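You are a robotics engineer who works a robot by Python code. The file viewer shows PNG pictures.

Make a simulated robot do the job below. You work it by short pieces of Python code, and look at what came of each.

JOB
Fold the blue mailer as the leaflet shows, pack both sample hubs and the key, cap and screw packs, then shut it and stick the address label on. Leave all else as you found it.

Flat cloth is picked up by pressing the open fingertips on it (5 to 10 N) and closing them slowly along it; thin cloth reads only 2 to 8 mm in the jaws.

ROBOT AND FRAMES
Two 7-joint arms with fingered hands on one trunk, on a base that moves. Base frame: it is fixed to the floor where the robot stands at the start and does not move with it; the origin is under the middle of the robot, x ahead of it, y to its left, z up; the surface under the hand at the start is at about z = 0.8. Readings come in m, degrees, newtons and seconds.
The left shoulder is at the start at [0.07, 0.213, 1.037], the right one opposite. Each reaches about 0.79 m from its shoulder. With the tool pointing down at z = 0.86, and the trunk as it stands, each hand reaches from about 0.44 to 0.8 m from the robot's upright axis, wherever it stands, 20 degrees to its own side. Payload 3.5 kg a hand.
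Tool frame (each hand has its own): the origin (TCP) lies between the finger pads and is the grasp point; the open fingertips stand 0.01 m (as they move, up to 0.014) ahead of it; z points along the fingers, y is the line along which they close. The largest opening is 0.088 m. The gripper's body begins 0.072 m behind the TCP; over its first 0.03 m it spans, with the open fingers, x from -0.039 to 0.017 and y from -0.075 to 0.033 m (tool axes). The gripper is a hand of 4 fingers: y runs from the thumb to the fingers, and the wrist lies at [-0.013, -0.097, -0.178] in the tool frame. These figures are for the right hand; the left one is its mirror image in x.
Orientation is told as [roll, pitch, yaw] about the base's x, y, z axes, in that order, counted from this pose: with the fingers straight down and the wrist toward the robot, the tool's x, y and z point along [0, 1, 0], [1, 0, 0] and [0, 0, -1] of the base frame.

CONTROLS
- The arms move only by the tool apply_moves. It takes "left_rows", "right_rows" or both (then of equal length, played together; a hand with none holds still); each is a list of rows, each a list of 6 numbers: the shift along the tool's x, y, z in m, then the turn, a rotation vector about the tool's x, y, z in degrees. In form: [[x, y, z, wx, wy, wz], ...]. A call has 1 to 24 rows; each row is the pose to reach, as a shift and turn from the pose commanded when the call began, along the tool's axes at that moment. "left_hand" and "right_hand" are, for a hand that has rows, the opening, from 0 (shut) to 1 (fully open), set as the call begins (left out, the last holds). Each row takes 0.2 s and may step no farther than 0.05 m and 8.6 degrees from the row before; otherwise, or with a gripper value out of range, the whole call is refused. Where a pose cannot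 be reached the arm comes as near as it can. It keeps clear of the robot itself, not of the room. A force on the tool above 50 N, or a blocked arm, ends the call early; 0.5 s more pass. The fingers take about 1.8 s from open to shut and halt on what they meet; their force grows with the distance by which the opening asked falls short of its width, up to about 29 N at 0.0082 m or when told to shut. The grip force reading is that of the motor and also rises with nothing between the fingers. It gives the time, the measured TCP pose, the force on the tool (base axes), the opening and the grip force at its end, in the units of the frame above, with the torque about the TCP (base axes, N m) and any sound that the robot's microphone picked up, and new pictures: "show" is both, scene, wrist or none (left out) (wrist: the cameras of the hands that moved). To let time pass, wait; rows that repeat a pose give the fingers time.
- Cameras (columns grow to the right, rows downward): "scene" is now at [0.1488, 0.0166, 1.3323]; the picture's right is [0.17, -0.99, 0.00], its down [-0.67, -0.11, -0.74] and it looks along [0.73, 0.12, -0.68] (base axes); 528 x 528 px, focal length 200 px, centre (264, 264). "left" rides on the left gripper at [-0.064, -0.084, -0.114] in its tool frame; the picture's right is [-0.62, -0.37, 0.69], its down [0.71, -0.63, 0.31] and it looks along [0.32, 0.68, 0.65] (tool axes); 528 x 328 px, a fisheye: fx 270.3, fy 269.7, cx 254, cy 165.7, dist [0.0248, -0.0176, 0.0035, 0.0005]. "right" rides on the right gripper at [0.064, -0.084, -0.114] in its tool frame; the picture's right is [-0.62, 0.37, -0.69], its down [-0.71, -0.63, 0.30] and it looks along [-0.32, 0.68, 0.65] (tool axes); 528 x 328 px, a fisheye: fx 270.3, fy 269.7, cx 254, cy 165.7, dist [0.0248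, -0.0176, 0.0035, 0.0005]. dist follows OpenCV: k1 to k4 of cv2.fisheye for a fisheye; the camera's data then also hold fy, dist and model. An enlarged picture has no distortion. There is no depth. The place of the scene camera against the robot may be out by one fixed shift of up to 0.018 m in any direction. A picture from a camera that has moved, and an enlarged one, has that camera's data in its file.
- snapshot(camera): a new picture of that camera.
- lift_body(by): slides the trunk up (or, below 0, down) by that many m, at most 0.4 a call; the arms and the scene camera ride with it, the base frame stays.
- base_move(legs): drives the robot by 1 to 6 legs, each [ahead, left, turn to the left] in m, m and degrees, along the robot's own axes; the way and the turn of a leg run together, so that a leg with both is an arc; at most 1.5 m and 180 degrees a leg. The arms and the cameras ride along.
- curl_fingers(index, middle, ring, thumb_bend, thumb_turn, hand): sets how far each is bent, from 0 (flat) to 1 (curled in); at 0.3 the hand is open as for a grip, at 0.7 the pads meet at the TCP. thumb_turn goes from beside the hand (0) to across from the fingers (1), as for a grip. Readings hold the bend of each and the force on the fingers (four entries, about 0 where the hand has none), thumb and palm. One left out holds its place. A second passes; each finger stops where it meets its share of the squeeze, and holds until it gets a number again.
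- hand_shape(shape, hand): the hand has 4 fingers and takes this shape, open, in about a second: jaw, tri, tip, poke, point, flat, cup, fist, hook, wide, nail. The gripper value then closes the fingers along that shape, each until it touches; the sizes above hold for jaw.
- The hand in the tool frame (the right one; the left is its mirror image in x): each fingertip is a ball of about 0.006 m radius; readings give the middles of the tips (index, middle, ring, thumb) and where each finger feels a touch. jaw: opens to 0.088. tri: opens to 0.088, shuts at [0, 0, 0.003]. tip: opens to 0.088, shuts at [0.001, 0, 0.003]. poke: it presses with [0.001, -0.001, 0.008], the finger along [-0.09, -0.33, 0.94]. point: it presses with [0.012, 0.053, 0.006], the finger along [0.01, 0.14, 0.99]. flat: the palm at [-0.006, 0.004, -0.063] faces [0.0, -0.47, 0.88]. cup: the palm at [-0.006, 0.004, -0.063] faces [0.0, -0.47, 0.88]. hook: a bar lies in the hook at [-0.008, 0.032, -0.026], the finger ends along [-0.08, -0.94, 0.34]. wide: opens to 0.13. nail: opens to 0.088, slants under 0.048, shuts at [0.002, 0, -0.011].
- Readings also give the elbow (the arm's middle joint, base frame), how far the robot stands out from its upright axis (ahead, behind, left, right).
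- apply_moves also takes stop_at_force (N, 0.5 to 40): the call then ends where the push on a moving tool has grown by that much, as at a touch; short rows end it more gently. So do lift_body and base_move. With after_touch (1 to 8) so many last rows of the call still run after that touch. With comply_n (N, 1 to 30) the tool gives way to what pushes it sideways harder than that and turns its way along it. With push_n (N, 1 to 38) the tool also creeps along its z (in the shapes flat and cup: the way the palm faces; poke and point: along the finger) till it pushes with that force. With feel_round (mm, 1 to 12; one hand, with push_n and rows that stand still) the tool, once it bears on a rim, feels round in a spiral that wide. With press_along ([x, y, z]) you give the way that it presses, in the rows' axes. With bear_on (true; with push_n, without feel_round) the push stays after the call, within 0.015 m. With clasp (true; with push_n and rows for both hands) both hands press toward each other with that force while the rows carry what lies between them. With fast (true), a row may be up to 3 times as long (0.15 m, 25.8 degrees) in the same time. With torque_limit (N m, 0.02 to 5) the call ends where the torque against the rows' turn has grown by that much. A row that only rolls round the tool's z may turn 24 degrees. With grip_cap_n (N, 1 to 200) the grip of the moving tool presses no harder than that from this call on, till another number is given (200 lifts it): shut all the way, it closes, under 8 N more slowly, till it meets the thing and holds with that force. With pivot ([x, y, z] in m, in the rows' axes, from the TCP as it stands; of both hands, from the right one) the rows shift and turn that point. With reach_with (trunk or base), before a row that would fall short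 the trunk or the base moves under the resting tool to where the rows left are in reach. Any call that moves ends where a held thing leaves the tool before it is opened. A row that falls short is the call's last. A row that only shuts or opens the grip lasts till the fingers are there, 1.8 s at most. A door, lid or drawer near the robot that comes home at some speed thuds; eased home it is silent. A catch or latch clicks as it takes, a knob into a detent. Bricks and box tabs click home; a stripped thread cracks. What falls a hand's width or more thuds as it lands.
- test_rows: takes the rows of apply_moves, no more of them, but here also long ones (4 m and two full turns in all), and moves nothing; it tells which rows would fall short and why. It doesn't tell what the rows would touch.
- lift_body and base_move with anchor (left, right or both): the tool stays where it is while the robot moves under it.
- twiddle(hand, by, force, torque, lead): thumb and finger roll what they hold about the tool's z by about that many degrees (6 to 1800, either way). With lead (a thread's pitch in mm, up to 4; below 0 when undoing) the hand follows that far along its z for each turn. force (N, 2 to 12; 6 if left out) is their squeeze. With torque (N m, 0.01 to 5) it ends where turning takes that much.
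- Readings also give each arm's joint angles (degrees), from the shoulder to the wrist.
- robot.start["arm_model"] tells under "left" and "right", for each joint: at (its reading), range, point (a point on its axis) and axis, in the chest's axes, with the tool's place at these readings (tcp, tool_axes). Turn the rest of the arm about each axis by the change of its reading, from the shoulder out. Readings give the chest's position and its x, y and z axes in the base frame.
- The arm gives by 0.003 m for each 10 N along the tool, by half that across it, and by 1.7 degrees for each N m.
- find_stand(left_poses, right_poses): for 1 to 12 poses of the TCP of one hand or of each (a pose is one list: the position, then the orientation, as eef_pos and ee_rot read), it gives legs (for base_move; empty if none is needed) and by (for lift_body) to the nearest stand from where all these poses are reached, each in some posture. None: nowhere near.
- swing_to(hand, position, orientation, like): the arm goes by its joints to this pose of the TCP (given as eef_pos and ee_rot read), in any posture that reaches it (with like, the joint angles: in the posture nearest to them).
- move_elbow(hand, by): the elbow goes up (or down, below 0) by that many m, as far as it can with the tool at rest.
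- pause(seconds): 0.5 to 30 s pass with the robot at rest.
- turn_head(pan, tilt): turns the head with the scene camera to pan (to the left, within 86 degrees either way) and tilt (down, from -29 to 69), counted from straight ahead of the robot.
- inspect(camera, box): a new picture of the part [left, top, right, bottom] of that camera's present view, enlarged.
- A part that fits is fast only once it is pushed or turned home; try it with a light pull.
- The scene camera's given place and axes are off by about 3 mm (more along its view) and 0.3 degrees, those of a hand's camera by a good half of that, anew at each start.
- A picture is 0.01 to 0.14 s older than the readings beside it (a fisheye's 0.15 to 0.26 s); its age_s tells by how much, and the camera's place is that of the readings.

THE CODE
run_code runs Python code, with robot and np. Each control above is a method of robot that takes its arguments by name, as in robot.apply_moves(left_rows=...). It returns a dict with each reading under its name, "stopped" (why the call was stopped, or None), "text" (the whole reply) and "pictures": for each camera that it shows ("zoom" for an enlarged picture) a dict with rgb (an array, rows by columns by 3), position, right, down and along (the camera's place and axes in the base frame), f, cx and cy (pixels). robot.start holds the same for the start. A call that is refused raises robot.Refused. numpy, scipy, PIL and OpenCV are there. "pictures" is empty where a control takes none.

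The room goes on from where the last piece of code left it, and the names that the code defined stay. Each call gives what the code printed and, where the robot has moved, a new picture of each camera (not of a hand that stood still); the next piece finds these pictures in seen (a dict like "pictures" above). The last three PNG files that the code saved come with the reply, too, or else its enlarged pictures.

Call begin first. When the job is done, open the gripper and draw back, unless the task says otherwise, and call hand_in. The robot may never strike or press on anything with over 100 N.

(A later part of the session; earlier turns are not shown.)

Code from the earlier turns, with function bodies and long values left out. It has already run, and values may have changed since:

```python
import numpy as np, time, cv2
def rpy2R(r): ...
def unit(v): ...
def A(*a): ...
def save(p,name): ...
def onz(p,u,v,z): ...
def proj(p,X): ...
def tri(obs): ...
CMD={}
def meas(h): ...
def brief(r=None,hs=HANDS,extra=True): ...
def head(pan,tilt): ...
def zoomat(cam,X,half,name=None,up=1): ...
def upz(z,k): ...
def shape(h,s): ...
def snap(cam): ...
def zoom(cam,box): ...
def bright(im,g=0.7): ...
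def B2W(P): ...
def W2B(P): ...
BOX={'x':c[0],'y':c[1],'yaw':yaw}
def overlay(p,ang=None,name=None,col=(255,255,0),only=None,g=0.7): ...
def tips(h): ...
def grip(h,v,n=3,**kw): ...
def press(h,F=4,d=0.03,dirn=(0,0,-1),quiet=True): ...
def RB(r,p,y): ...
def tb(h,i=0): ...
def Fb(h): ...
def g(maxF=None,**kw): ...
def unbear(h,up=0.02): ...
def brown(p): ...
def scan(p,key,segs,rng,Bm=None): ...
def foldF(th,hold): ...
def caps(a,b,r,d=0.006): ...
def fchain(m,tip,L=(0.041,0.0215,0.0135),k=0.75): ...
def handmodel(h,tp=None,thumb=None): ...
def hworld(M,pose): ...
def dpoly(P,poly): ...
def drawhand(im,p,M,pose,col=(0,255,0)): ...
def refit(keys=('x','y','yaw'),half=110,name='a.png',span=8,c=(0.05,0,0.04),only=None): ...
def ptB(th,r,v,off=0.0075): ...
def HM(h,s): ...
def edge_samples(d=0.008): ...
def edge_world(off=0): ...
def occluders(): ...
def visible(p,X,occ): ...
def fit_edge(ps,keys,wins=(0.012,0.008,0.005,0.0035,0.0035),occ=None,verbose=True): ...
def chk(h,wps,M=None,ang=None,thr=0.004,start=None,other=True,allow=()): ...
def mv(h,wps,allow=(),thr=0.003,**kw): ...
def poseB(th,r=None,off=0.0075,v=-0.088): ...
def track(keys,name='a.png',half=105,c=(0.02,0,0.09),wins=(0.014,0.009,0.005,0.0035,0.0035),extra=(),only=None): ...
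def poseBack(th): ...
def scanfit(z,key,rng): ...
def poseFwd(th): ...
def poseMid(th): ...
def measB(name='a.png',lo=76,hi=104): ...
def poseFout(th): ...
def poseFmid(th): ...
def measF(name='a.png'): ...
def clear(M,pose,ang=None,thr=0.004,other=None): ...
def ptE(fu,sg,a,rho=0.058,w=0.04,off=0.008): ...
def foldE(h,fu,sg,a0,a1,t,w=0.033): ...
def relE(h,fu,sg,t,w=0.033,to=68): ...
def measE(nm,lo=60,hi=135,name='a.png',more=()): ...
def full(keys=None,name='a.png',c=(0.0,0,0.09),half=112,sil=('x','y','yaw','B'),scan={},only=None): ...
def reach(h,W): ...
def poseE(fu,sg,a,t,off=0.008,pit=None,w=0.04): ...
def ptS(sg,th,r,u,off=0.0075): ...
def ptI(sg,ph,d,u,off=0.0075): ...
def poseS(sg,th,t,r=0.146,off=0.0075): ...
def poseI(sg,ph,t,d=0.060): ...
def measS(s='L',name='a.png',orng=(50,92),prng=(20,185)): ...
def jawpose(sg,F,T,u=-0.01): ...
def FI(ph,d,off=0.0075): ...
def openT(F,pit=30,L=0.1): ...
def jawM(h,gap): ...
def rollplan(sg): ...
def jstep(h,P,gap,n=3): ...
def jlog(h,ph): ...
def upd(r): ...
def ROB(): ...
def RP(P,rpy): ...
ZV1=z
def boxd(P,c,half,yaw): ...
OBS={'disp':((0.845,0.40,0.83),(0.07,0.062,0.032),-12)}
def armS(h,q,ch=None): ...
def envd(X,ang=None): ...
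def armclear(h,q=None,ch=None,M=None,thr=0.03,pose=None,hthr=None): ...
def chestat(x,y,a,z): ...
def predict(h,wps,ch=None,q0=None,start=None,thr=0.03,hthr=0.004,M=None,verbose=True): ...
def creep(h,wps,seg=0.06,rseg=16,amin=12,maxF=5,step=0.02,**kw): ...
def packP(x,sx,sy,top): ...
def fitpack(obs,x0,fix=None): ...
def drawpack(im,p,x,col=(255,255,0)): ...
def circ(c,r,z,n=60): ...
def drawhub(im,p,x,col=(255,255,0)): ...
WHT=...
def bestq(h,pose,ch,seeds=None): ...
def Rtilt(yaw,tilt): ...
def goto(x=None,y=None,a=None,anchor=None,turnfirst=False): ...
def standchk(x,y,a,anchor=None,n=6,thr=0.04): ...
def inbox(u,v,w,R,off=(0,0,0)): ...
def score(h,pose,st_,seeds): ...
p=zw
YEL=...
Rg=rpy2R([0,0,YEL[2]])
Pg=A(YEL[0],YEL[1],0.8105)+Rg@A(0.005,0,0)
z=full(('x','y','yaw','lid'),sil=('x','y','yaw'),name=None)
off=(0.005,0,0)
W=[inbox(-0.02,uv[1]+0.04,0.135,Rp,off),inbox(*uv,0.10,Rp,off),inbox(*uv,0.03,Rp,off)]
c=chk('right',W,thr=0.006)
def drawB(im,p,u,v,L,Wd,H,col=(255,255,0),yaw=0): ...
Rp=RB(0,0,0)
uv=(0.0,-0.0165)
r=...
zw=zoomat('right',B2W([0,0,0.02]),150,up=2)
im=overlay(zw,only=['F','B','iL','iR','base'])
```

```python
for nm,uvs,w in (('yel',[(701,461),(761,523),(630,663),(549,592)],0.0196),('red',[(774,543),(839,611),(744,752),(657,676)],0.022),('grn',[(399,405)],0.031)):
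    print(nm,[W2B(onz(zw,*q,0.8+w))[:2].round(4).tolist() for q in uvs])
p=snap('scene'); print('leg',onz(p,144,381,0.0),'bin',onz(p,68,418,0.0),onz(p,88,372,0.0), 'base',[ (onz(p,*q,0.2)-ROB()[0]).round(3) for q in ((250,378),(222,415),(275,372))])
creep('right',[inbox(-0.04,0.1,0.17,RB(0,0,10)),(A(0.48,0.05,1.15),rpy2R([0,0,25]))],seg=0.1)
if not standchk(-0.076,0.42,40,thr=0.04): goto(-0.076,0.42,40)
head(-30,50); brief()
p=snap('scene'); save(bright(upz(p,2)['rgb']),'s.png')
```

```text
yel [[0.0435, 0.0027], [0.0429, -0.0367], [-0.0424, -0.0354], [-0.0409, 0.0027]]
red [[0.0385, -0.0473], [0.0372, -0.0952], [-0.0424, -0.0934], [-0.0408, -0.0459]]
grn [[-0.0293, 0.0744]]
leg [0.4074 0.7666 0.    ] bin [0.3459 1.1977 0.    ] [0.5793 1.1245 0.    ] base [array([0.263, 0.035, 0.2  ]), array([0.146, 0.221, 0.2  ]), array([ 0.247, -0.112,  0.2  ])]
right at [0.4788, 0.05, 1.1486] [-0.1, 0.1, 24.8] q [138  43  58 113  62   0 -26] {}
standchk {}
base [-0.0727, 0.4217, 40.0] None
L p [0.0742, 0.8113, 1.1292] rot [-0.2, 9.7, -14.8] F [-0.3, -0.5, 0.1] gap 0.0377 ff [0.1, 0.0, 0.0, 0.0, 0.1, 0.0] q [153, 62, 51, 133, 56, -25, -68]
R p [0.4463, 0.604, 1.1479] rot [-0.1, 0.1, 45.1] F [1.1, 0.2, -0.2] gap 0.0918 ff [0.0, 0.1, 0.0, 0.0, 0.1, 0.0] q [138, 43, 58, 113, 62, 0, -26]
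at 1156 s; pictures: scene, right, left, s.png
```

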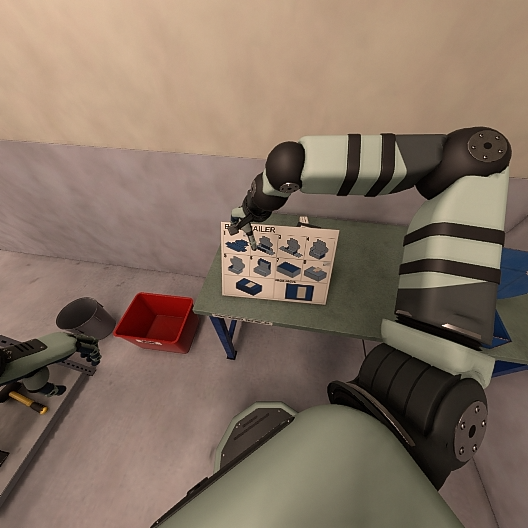

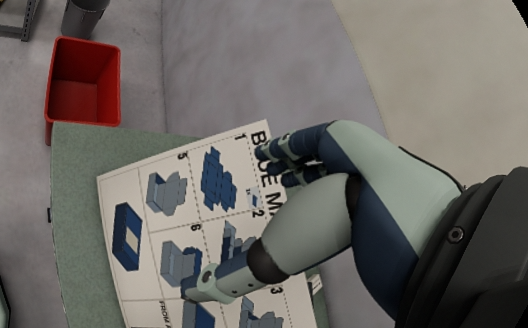

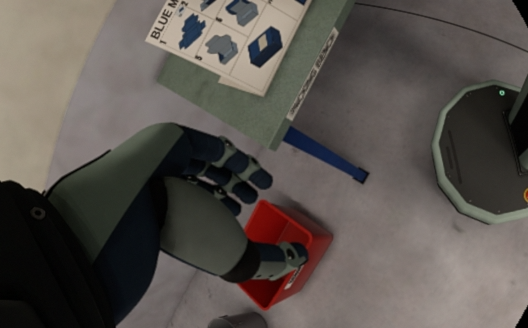

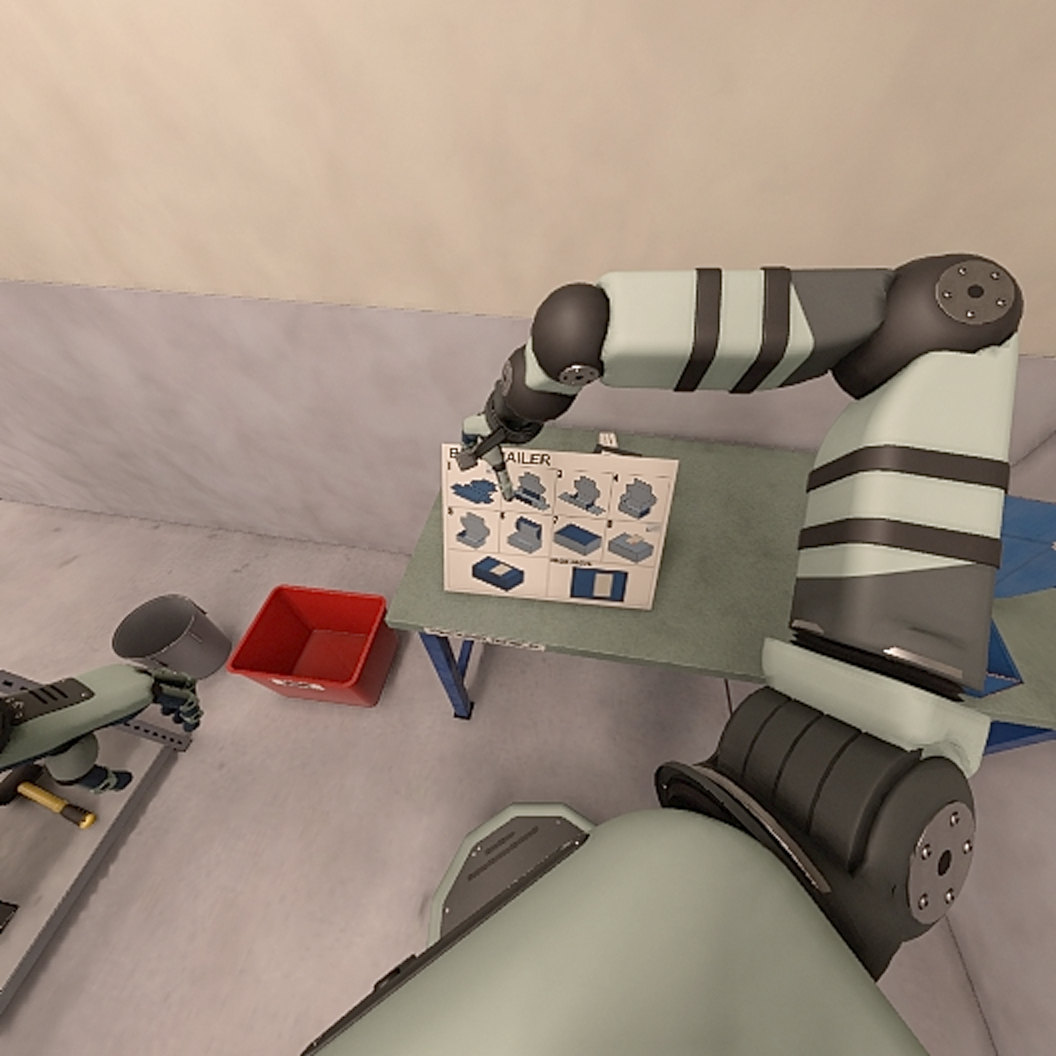

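```python
ZL=zoom('scene',[218,215,346,312]); ZL2=zoom('scene',[270,270,332,312]); ZL3=zoom('scene',[222,268,284,310])
LC=np.array([(0.478,0.305,0.80),(0.4465,0.725,0.80),(0.592,0.726,1.07),(0.632,0.317,1.065)])
def rectL(p,s0,s1,t0,t1,res=0.0004):
    ex=unit(LC[0]-LC[1]); ey=unit((LC[2]-LC[1])+(LC[3]-LC[0])); ey=unit(ey-ex*(ey@ex))
    s=np.arange(s0,s1,res); t=np.arange(t1,t0,-res); Sx,Ty=np.meshgrid(s,t); P=LC[1]+Sx.reshape(-1,1)*ex+Ty.reshape(-1,1)*ey
    uv=proj(p,P).astype(np.float32).reshape(Sx.shape+(2,)); return cv2.remap(p['rgb'],uv[...,0],uv[...,1],cv2.INTER_CUBIC)
save(rectL(ZL,-0.01,0.43,-0.01,0.32),'a.png'); save(rectL(ZL2,0.22,0.42,0.0,0.11,0.0002),'b.png')
if not standchk(0.185,0.42,40,thr=0.04): goto(0.185,0.42)
brief(); print(armclear('right',thr=0.1),armclear('left',thr=0.1))
```

```text
standchk {}
base [0.1881, 0.4241, 40.4] None
L p [0.3363, 0.8145, 1.1289] rot [-0.2, 9.7, -14.6] F [0.9, -0.7, -0.4] gap 0.0377 ff [0.1, 0.0, 0.0, 0.1, 0.0, 0.1] q [153, 62, 51, 133, 57, -25, -68]
R p [0.7099, 0.6078, 1.1493] rot [-0.2, 0.1, 45.3] F [-0.6, -0.7, 0.4] gap 0.0918 ff [0.0, 0.0, 0.1, 0.0, 0.0, 0.0] q [138, 43, 58, 113, 62, 0, -26]
{'hand-leaf': 94} {}
at 1158 s; pictures: scene, right, left, a.png, b.png
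```

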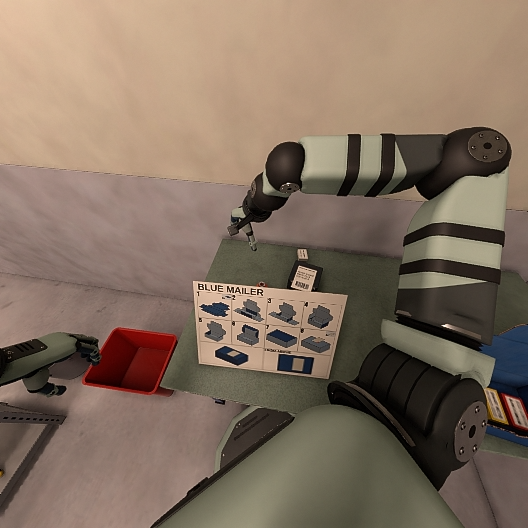

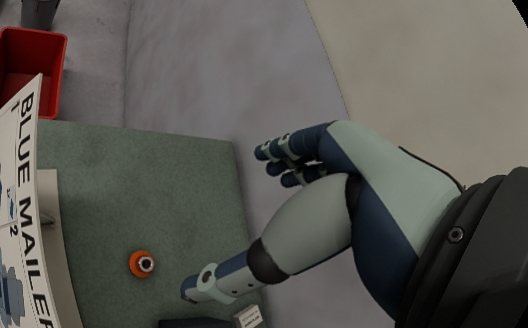

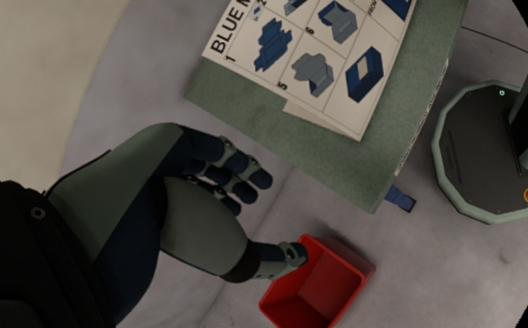

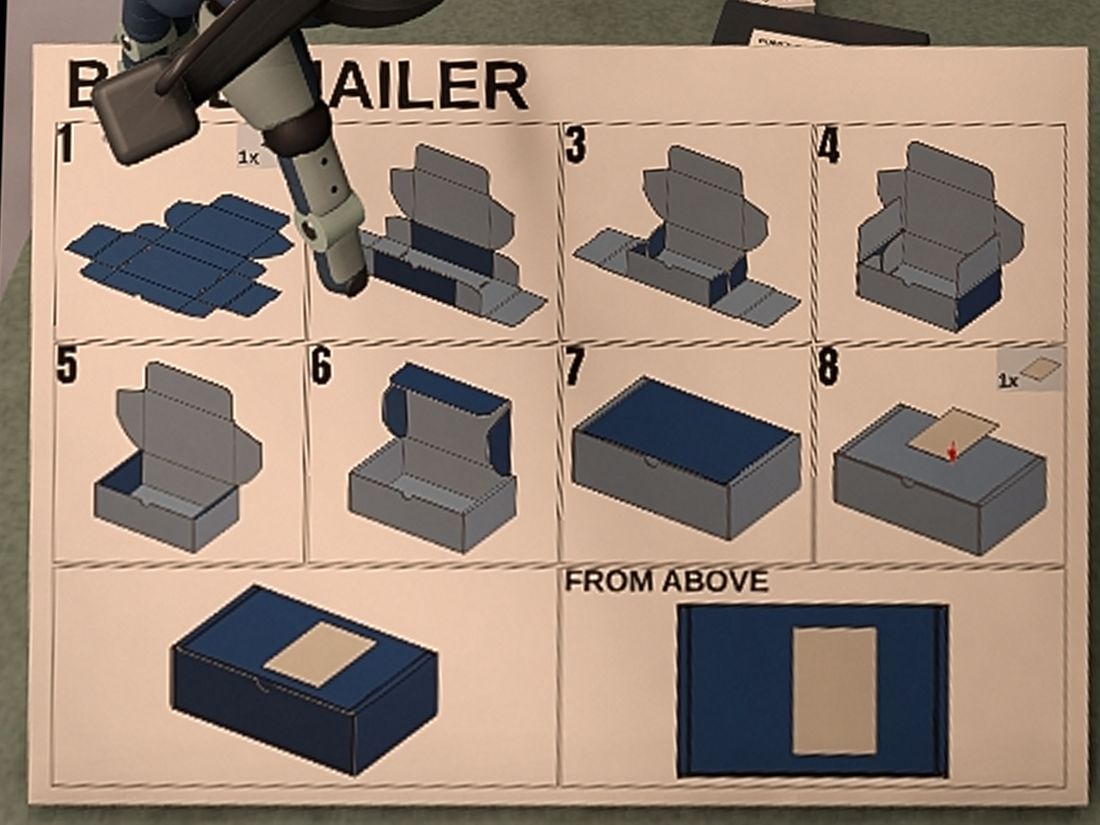

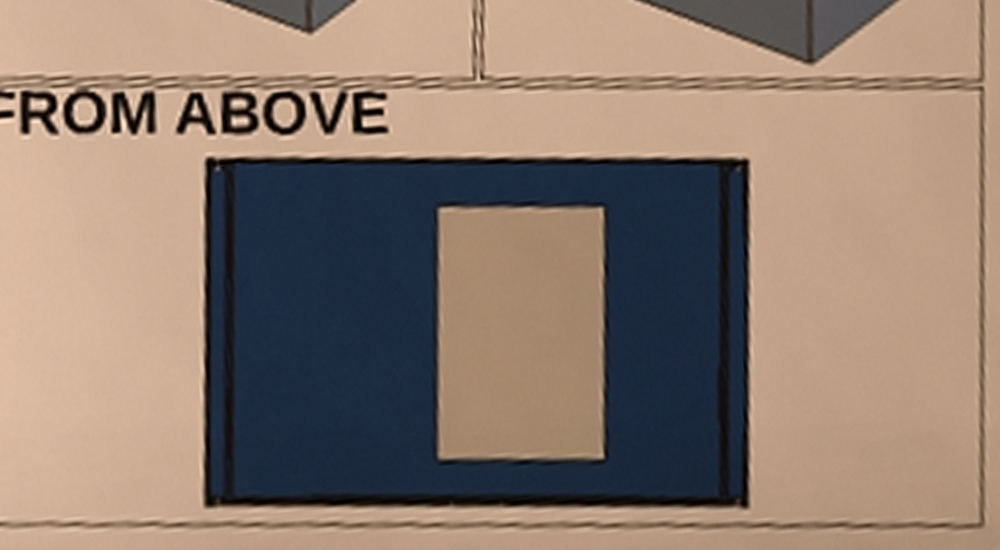

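```python
ZD=zoomat('scene',A(0.88,0.43,0.83),32,up=2); save(bright(ZD['rgb']),'a.png')
ZO=zoomat('right',A(0.78,0.57,0.81),40,up=1); save(bright(ZO['rgb']),'b.png')
ZB=zoom('right',[0,100,228,328]); save(bright(ZB['rgb']),'c.png')
```

```text
at 1158 s; pictures: a.png, b.png, c.png
```

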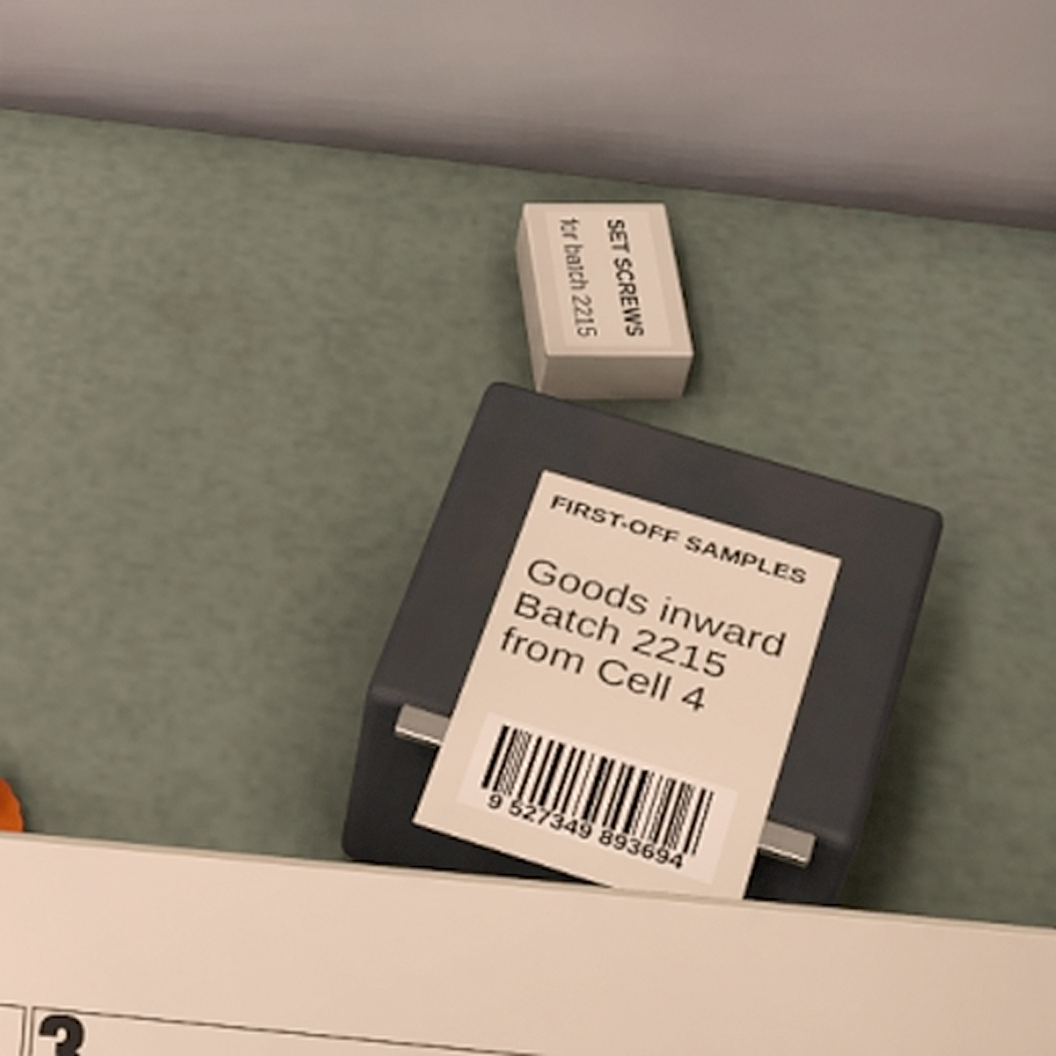

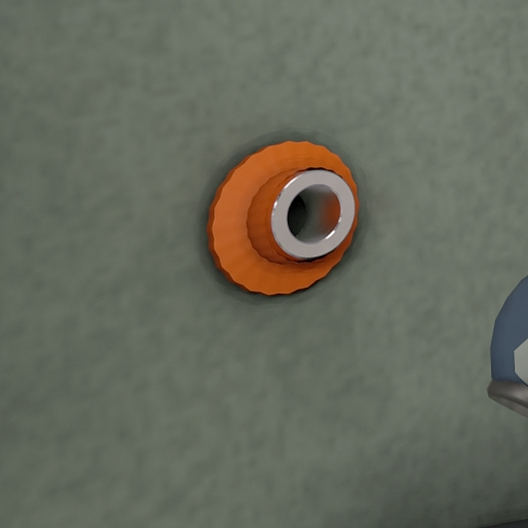

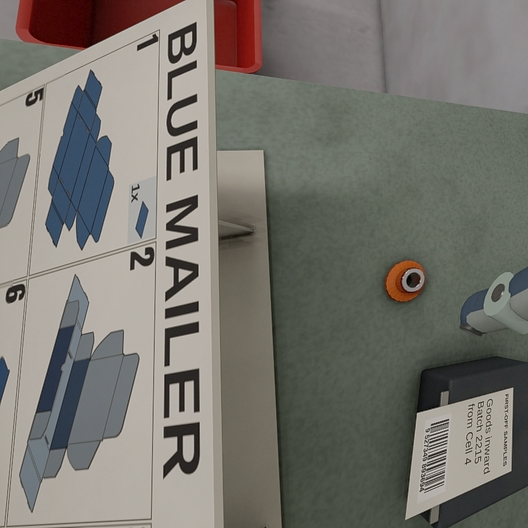

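```python
p=ZD
WHT=fitpack([(p,(1,1,1),(523,204)),(p,(1,-1,1),(666,204)),(p,(-1,-1,1),(694,354)),(p,(-1,1,1),(547,354)),(p,(-1,-1,0),(684,398)),(p,(1,1,0),(516,251))],WHT)
print('label TL',tri([(ZD,543,470),(ZB,514,388),(ZV1,538,391)])); print('label TR',tri([(ZD,841,559),(ZB,512,476),(ZV1,623,422)])); print('label BL',tri([(ZD,413,822),(ZB,417,413)]))
print('label BR',tri([(ZB,406,516),(ZV1,527,510)]))
print('disp far-left',tri([(ZD,492,382),(ZV1,536,368)]),'far-right',tri([(ZD,943,515),(ZV1,666,415)]),'near-left',tri([(ZD,370,690),(ZB,422,371)]))
print('hub',onz(ZO,285,218,0.804),onz(ZO,314,213,0.827),np.linalg.norm(onz(ZO,298,141,0.804)-onz(ZO,270,295,0.804)))
print('foot',onz(ZB,263,151,0.802),onz(ZB,278,500,0.802),'strut',onz(ZB,252,231,0.802))
Rg=rpy2R([0,-2,WHT[2]]); Pg=A(WHT[0],WHT[1],0.8105)+Rg@A(0.005,0,0)
W=[(A(0.90,0.46,1.08),rpy2R([0,-5,20])),(Pg+A(-0.015,0,0.085),Rg),(Pg,Rg)]
predict('right',W,thr=0.06,hthr=0.02); print(reach('right',W))
```

```text
pack [ 0.9856  0.4139 10.6803  0.0589  0.042   0.0196] res [ 0.7  0.6 -0.2  0.3  0.9 -0.4  0.1 -0.1 -0.7  0.5 -0.8 -0.9]
label TL (array([0.863 , 0.4333, 0.8786]), [0.0033, 0.003, 0.0012])
label TR (array([0.8459, 0.3581, 0.8815]), [0.0032, 0.0024, 0.001])
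label BL (array([0.7595, 0.4523, 0.8631]), [0.0014, 0.0014])
label BR (array([0.74  , 0.385 , 0.8761]), [0.0015, 0.0015])
disp far-left (array([0.8847, 0.4466, 0.8816]), [0.0007, 0.0007]) far-right (array([0.8619, 0.3323, 0.8828]), [0.002, 0.002]) near-left (array([0.7731, 0.4776, 0.8758]), [0.0141, 0.0141])
hub [0.7787 0.574  0.804 ] [0.779  0.5747 0.827 ] 0.04708678005948591
foot [0.6395 0.7361 0.802 ] [0.6618 0.4166 0.802 ] strut [0.6345 0.6523 0.802 ]
pred right {'hand-disp': (7, 0.95), 'hand-wallB': (15, 1.0), 'upper-leaf': (45, 1.0), 'fore-leaf': (48, 1.0), 'wrist-disp': (39, 1.0), 'cam-disp': (49, 1.0), 'hand-table': (1, 1.0)} ikerr 0.0000 q [ 78  42  44  41  16   0 -37]
True
at 1158 s; pictures: scene
```

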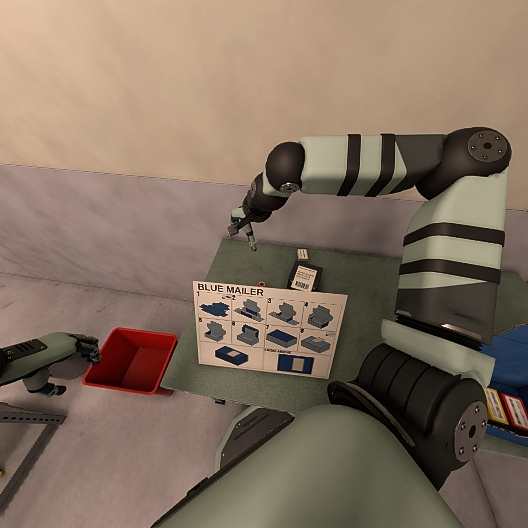

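```python
OBS['disp']=((0.818,0.405,0.84),(0.068,0.062,0.043),-12)
shape('right','jaw'); grip('right',0.9,3)
res,q,e=predict('right',W,thr=0.05,hthr=0.02)
creep('right',W[:2],amin=20)
zw=zoomat('right',A(WHT[0],WHT[1],0.81),110,up=2); im=np.ascontiguousarray(bright(zw['rgb'])); drawpack(im,zw,WHT); save(im,'a.png')
```

```text
pred right {'wrist-disp': (26, 1.0), 'upper-leaf': (43, 1.0), 'fore-leaf': (46, 1.0), 'cam-disp': (29, 1.0), 'hand-table': (0, 1.0)} ikerr 0.0000 q [ 78  42  44  40  16   0 -37]
right at [0.9699, 0.4198, 0.893] [0.2, -2.0, 10.7] q [ 99  52  40  65  27   8 -39] {'hand-disp': 28}
at 1170 s; pictures: scene, right, a.png
```

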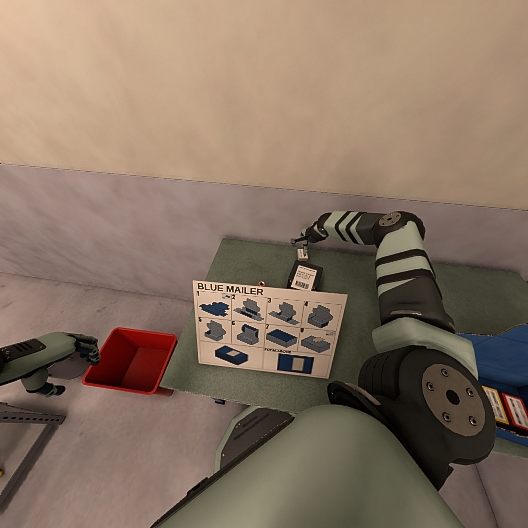

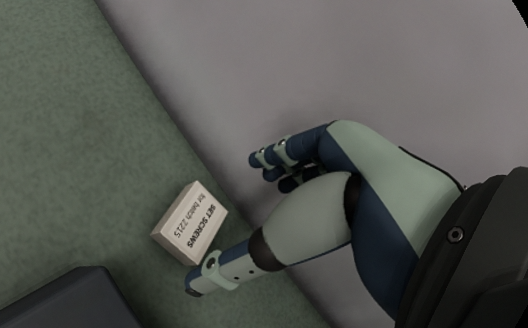

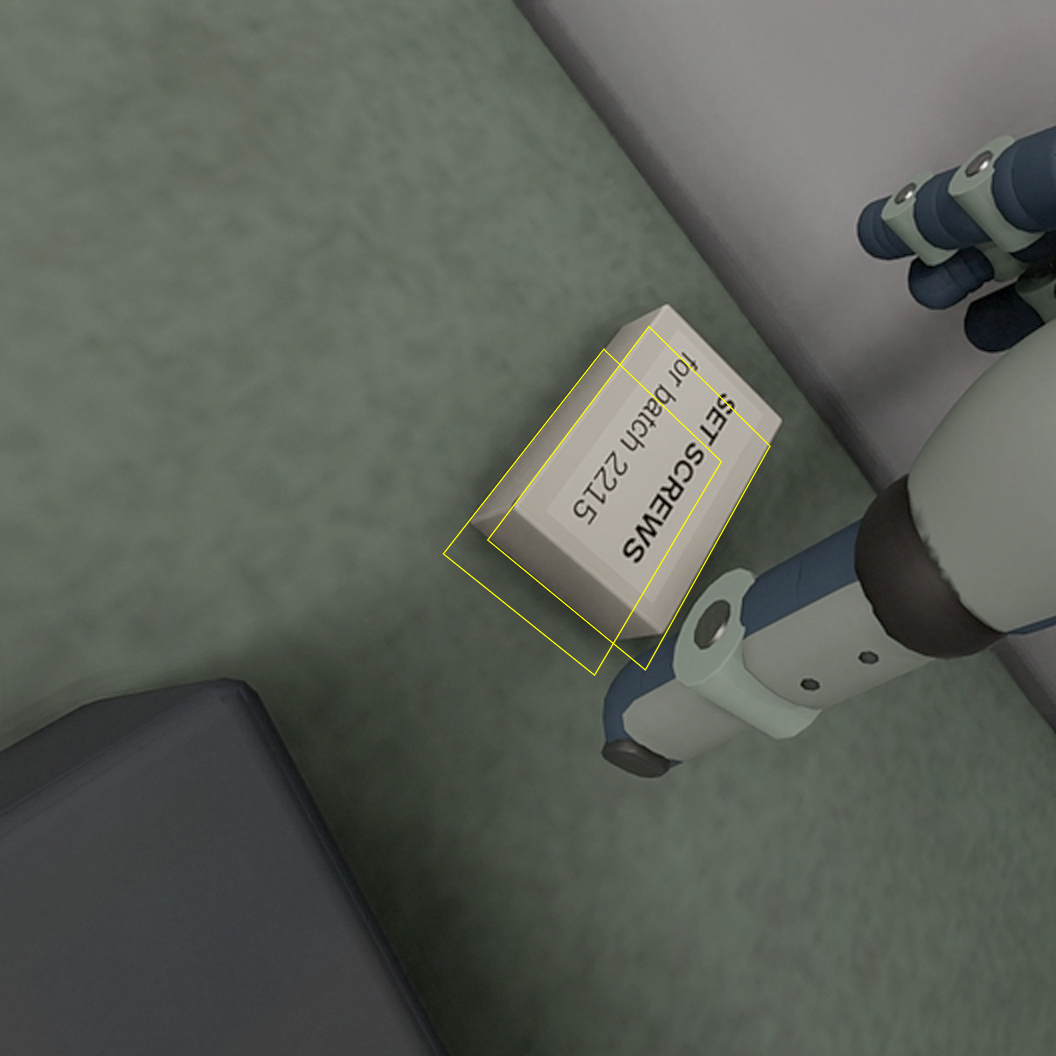

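```python
p=zw; W0=WHT.copy()
WHT=fitpack([(p,(1,1,1),(667,304)),(p,(1,-1,1),(783,420)),(p,(-1,-1,1),(663,632)),(p,(-1,1,1),(510,510)),(p,(-1,1,0),(469,525)),(p,(1,1,0),(619,329))],WHT)
print('table far edge',onz(p,513,0,0.8),onz(p,860,470,0.8)); print('disp corner',onz(p,240,684,0.878),onz(p,85,704,0.8),onz(p,440,1050,0.878))
grip('right',0.82,2)
Rg=rpy2R([0,-1,WHT[2]]); Pg=A(WHT[0],WHT[1],0.812)+Rg@A(0.005,0,0)
print(reach('right',[(Pg+A(0,0,0.04),Rg),(Pg,Rg)]))
creep('right',[(Pg+A(0,0,0.04),Rg)],amin=15); print(tips('right').round(4)); g(right=[(Pg,Rg)],step=0.006,hold=2,maxF=4); print(tips('right').round(4),armclear('right',thr=0.05))
r=grip('right',0,7,grip_cap_n=12); brief(r,('right',)); print(tips('right').round(4))
g(right=[(Pg+A(0,0,0.03),Rg)],step=0.008,hold=3,quiet=False); print(Fb('right'))
zw=zoomat('right',CMD['right'][0],110,'a.png',up=2)
```

```text
pack [ 0.9928  0.4155 10.9531  0.0591  0.0411  0.02  ] res [-1.2  0.3 -1.6 -0.5 -0.3  2.3  3.2 -1.  -1.5 -0.3  0.9 -1. ]
table far edge [1.0515 0.5239 0.8   ] [1.0548 0.3654 0.8   ]
disp corner [0.899  0.4478 0.878 ] [0.8987 0.449  0.8   ] [0.8906 0.4042 0.878 ]
True
right at [0.9902, 0.4208, 0.8498] [0.2, -1.0, 10.7] q [ 87  45  41  47  21   0 -37] {'hand-wallB': 17}
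[[1.0306 0.4334 0.8467]
 [1.033  0.4194 0.8472]
 [1.0366 0.4061 0.8501]
 [0.948  0.4121 0.8463]]
[[1.0325 0.435  0.8064]
 [1.0349 0.421  0.8069]
 [1.0385 0.4077 0.8098]
 [0.9499 0.4137 0.806 ]] {'upper-leaf': 38, 'fore-leaf': 43, 'wrist-disp': 32, 'cam-disp': 31, 'hand-wallB': 15, 'hand-table': -1, 'hand-disp': 47}
R p [0.9921, 0.4224, 0.8098] rot [0.3, -1.0, 10.6] F [0.7, 0.3, 0.9] gap 0.0568 ff [5.7, 3.3, 1.6, 0.1, 11.4, 0.0] q [78, 40, 42, 36, 16, -4, -35]
[[1.0233 0.4333 0.8078]
 [1.0254 0.4194 0.8072]
 [1.0272 0.4064 0.8102]
 [0.9564 0.416  0.8055]]
R p [0.9919, 0.4205, 0.8383] rot [0.2, -0.9, 10.8] F [0.7, 0.2, -1.5] gap 0.0565 ff [5.8, 3.3, 1.6, 0.0, 10.7, 0.1] q [85, 44, 41, 45, 19, -2, -36]
[-0.0489  0.246  -0.6   ]
at 1179 s; pictures: scene, right, a.png
```

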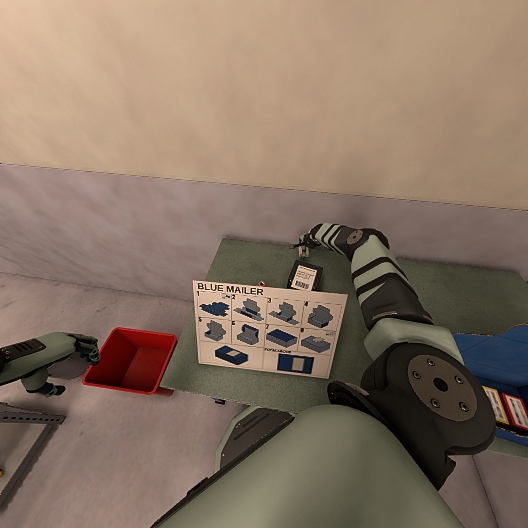

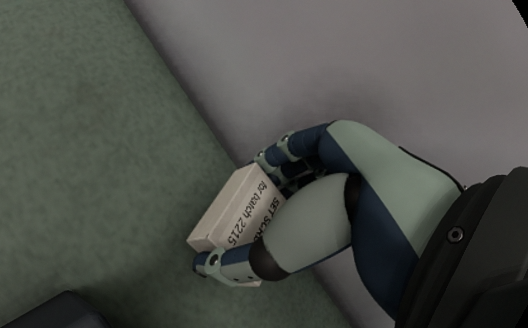

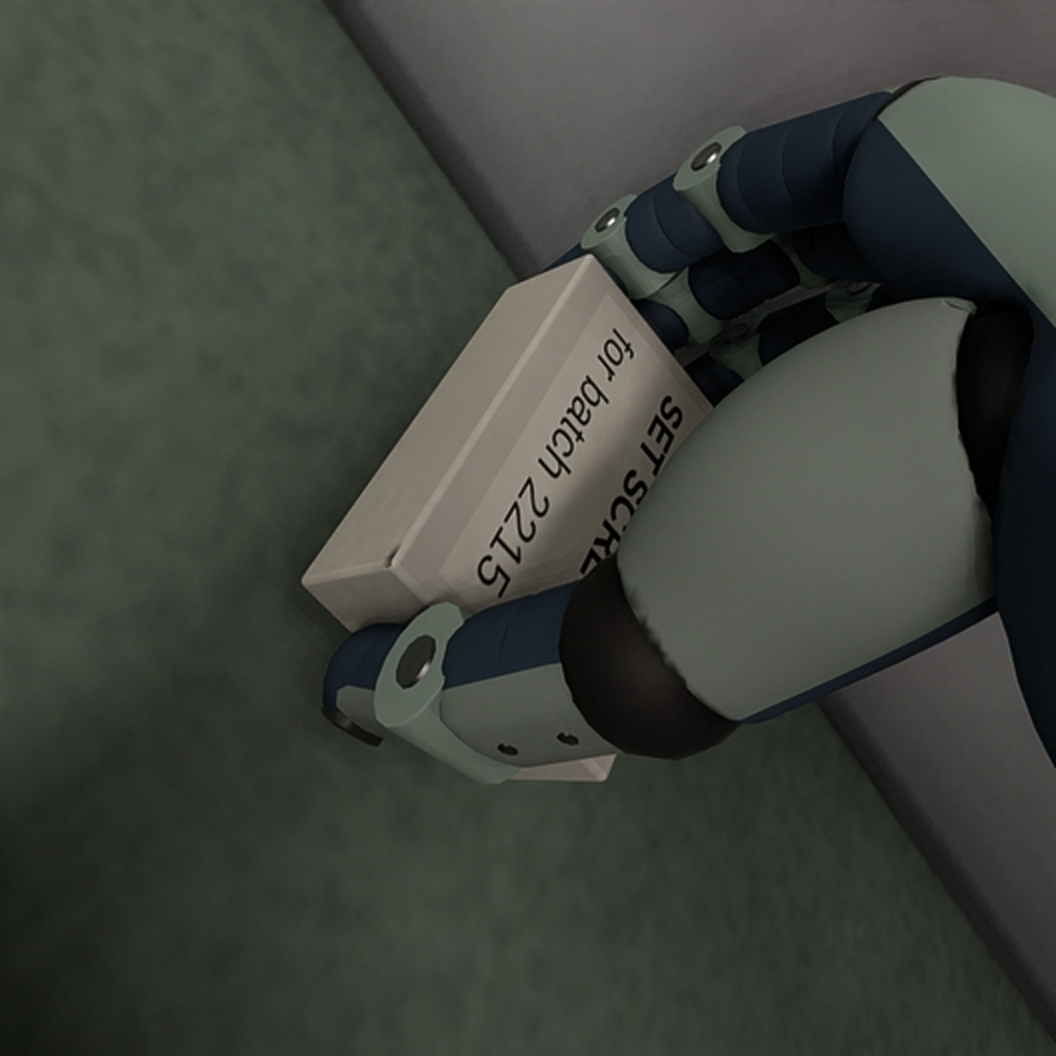

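```python
OBS['disp']=((0.824,0.405,0.84),(0.072,0.062,0.043),-12)
creep('right',[(A(0.985,0.42,0.90),None),(A(0.96,0.42,0.98),rpy2R([0,-3,15])),(A(0.86,0.44,1.12),rpy2R([0,-3,25])),(A(0.74,0.46,1.16),rpy2R([0,0,30]))],amin=15)
if not standchk(-0.076,0.42,20,thr=0.035): goto(-0.076,0.42,20)
if not standchk(-0.076,0.06,20,thr=0.035): goto(-0.076,0.06)
head(-38,55)
z=full(('x','y','yaw','lid'),sil=('x','y','yaw'),name=None)
Rp=RB(0,-0.5,0); uv=(0.012,0.028); off=(0.007,0,0)
W=[inbox(-0.04,uv[1]+0.02,0.2,Rp,off),inbox(*uv,0.09,Rp,off),inbox(*uv,0.03,Rp,off)]
res,q,e=predict('right',W); c=chk('right',W,thr=0.006); print(c); ok=reach('right',W)
creep('right',W[:2],seg=0.1,amin=8)
zw=zoomat('right',B2W([0,0.02,0.02]),150,up=2); fit_edge([z,zw],('x','y','yaw'),wins=(0.006,0.004,0.003))
im=overlay(zw,only=['F','B','iL','iR','base']); drawB(im,zw,0.001,-0.0165,0.085,0.04,0.0166,(0,255,0)); drawB(im,zw,*uv,0.059,0.041,0.02,(255,0,255)); save(im,'a.png')
```

```text
right at [0.738, 0.4613, 1.1596] [0.2, 0.0, 29.8] q [158  64  48 125  77   0 -26] {}
standchk {}
base [-0.0767, 0.4251, 19.9] None
standchk {}
base [-0.0752, 0.0588, 19.6] None
{'x': 0.4985, 'y': -0.151, 'yaw': -6.6444} {'F': 90.0, 'B': 90.0, 'wR': 0.0, 'lid': -4.8, 'wL': 0.0, 'T': 0.0, 'eFR': 90.0, 'eBR': 90.0, 'eFL': 90.0, 'eBL': 90.0, 'oL': 90.0, 'sL': 90.0, 'iL': 90.0, 'oR': 90.0, 'sR': 90.0, 'iR': 90.0}
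  med res mm 0.42 n 398
pred right {} ikerr 0.0000 q [100  51  33 100  27  36 -24]
{}
right at [0.5141, -0.1184, 0.8904] [-0.3, -0.5, -6.4] q [113  56  33 108  38  34 -22] {'hand-box': 23}
{'x': 0.4997, 'y': -0.1503, 'yaw': -7.0096} {'F': 90.0, 'B': 90.0, 'wR': 0.0, 'lid': -4.8, 'wL': 0.0, 'T': 0.0, 'eFR': 90.0, 'eBR': 90.0, 'eFL': 90.0, 'eBL': 90.0, 'oL': 90.0, 'sL': 90.0, 'iL': 90.0, 'oR': 90.0, 'sR': 90.0, 'iR': 90.0}
  med res mm 0.52 n 449
at 1201 s; pictures: scene, right, left, a.png
```

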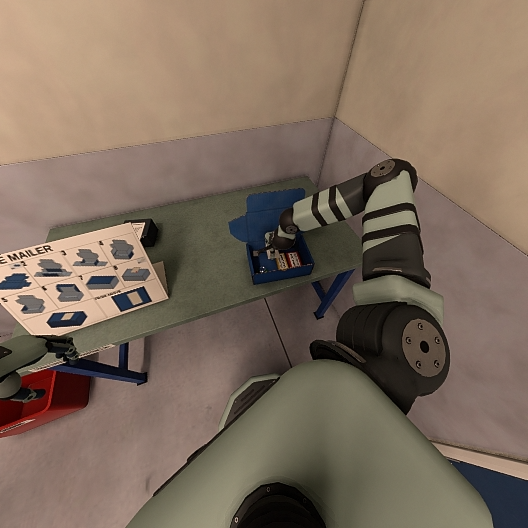

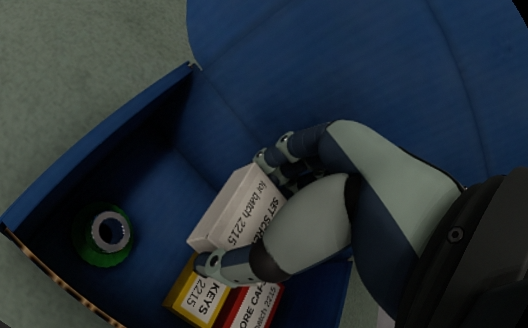

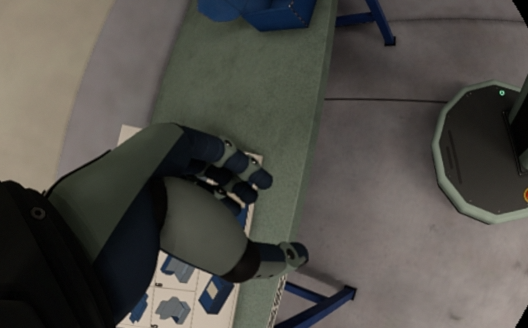

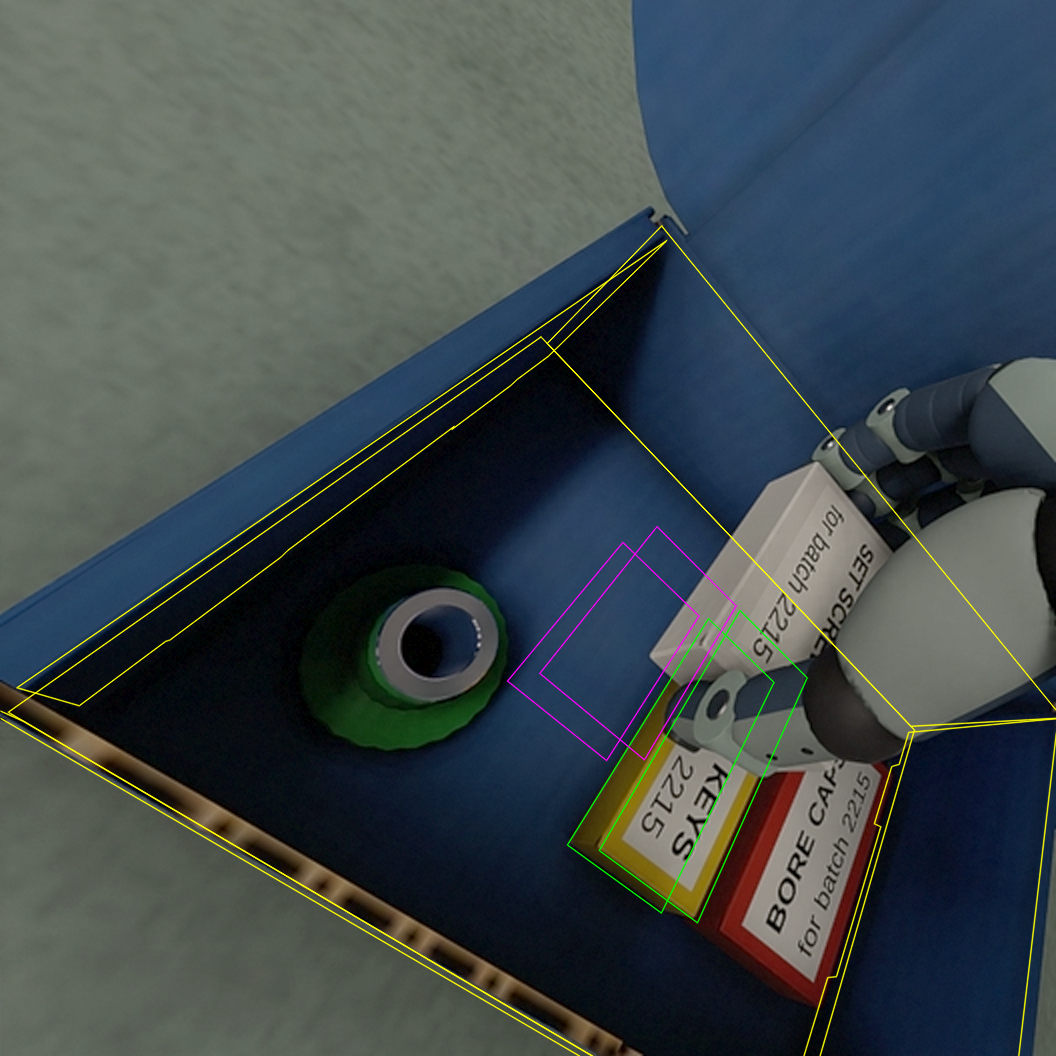

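```python
Rp=RB(0,-0.5,0.3); uv=(0.012,0.0275)
g(right=[inbox(*uv,0.08,Rp,off),inbox(*uv,0.036,Rp,off)],step=0.012,hold=1,maxF=4)
press('right',2,0.028); print(W2B(meas('right')[0]),Fb('right'))
if W2B(meas('right')[0])[2]<0.017:
    r=grip('right',0.80,4); brief(r,('right',)); print(np.round([tb('right',i) for i in range(4)],4))
    g(right=[inbox(*uv,0.05,Rp,off)],step=0.008,maxF=4); g(right=[inbox(*uv,0.10,Rp,off),inbox(-0.025,-0.04,0.135,Rp)],step=0.02,maxF=4)
zw=zoomat('right',B2W([0,0,0.02]),150,up=2); im=overlay(zw,only=['F','B','iL','iR','base']); save(im,'a.png')
```

```text
STOPPED stopped in row 14 (right hand): the force on the tool changed by as much as was asked; the commanded pose now lies on the row's line, as far along as the tool got
[0.0113 0.0338 0.0124] [-0.0488  0.397   0.1   ]
R p [0.5151, -0.1182, 0.8124] rot [-0.3, -0.5, -6.4] F [-0.1, 0.3, -0.5] gap 0.0713 ff [0.1, 0.0, 0.0, 0.1, 0.0, 0.1] q [99, 50, 32, 99, 24, 37, -24]
[[ 0.0516  0.0387  0.0085]
 [ 0.0529  0.0251  0.0094]
 [ 0.0517  0.0105  0.0123]
 [-0.0303  0.0337  0.0088]]
at 1212 s; pictures: scene, right, a.png
```

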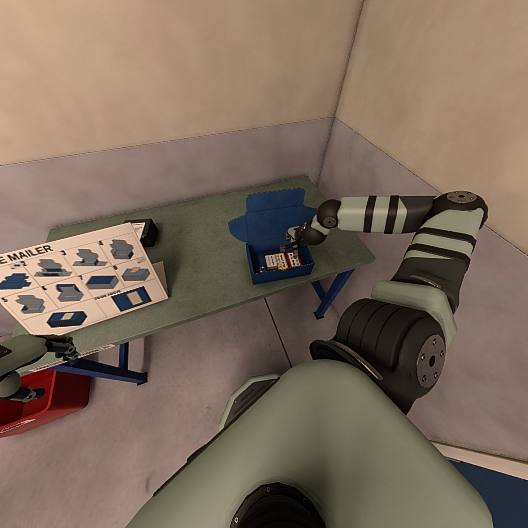

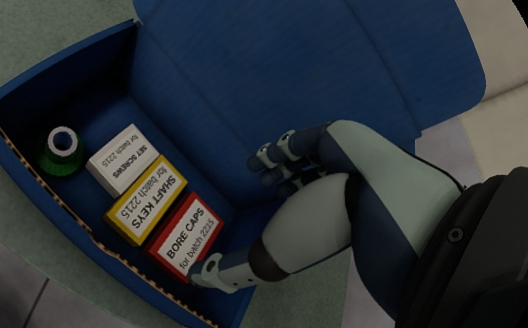

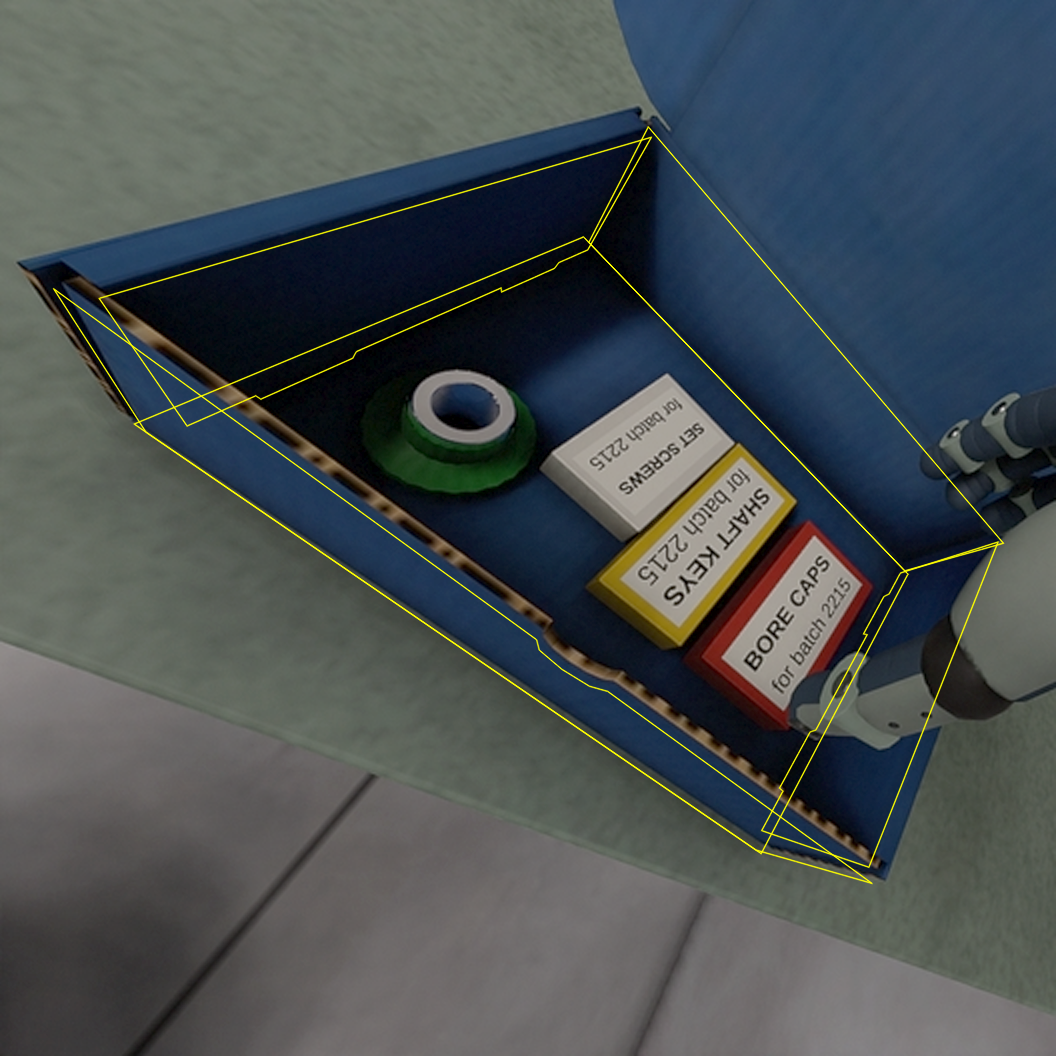

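```python
print('wht',[W2B(onz(zw,*q,0.823))[:2].round(4).tolist() for q in [(668,374),(737,445),(634,531),(553,454)]])
creep('right',[inbox(-0.04,0.1,0.17,RB(0,0,10)),(A(0.48,0.05,1.16),rpy2R([0,0,30]))],seg=0.1)
shape('right','tri'); grip('right',0.6,3)
if not standchk(-0.076,0.43,40,thr=0.04): goto(-0.076,0.43,40)
if not standchk(0.185,0.43,40,thr=0.04): goto(0.185,0.43)
head(-25,52)
ORG=[0.779,0.574,0.0236,0.005,0.0135,0.027]
Rg=rpy2R([0,0,85])
W=[(A(0.79,0.58,1.13),rpy2R([0,5,80])),(A(0.785,0.562,0.98),rpy2R([0,3,85])),(A(0.779,0.56,0.88),Rg),(A(0.779,0.574,0.8225),Rg)]
res,q,e=predict('right',W,thr=0.06,hthr=0.01); print(reach('right',W))
creep('right',W[:3],amin=20)
zw=zoomat('right',A(ORG[0],ORG[1],0.81),80,up=2); im=np.ascontiguousarray(bright(zw['rgb'])); drawhub(im,zw,ORG); save(im,'a.png')
```

```text
wht [[0.0423, 0.0484], [0.0416, 0.006], [-0.0192, 0.0099], [-0.0171, 0.0493]]
right at [0.4813, 0.0523, 1.1607] [-0.3, 0.0, 30.1] q [144  42  52 111  56  -6 -33] {}
standchk {}
base [-0.0788, 0.4377, 40.7] None
standchk {}
base [0.1803, 0.4309, 40.6] None
pred right {'fore-leaf': (53, 1.0), 'wrist-disp': (38, 1.0)} ikerr 0.0000 q [ 91  46  42  77   6 -14 -91]
True
right at [0.7795, 0.5632, 0.8793] [-0.2, -0.3, 84.9] q [104  52  38  88  11 -13 -91] {}
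at 1236 s; pictures: scene, right, left, a.png
```

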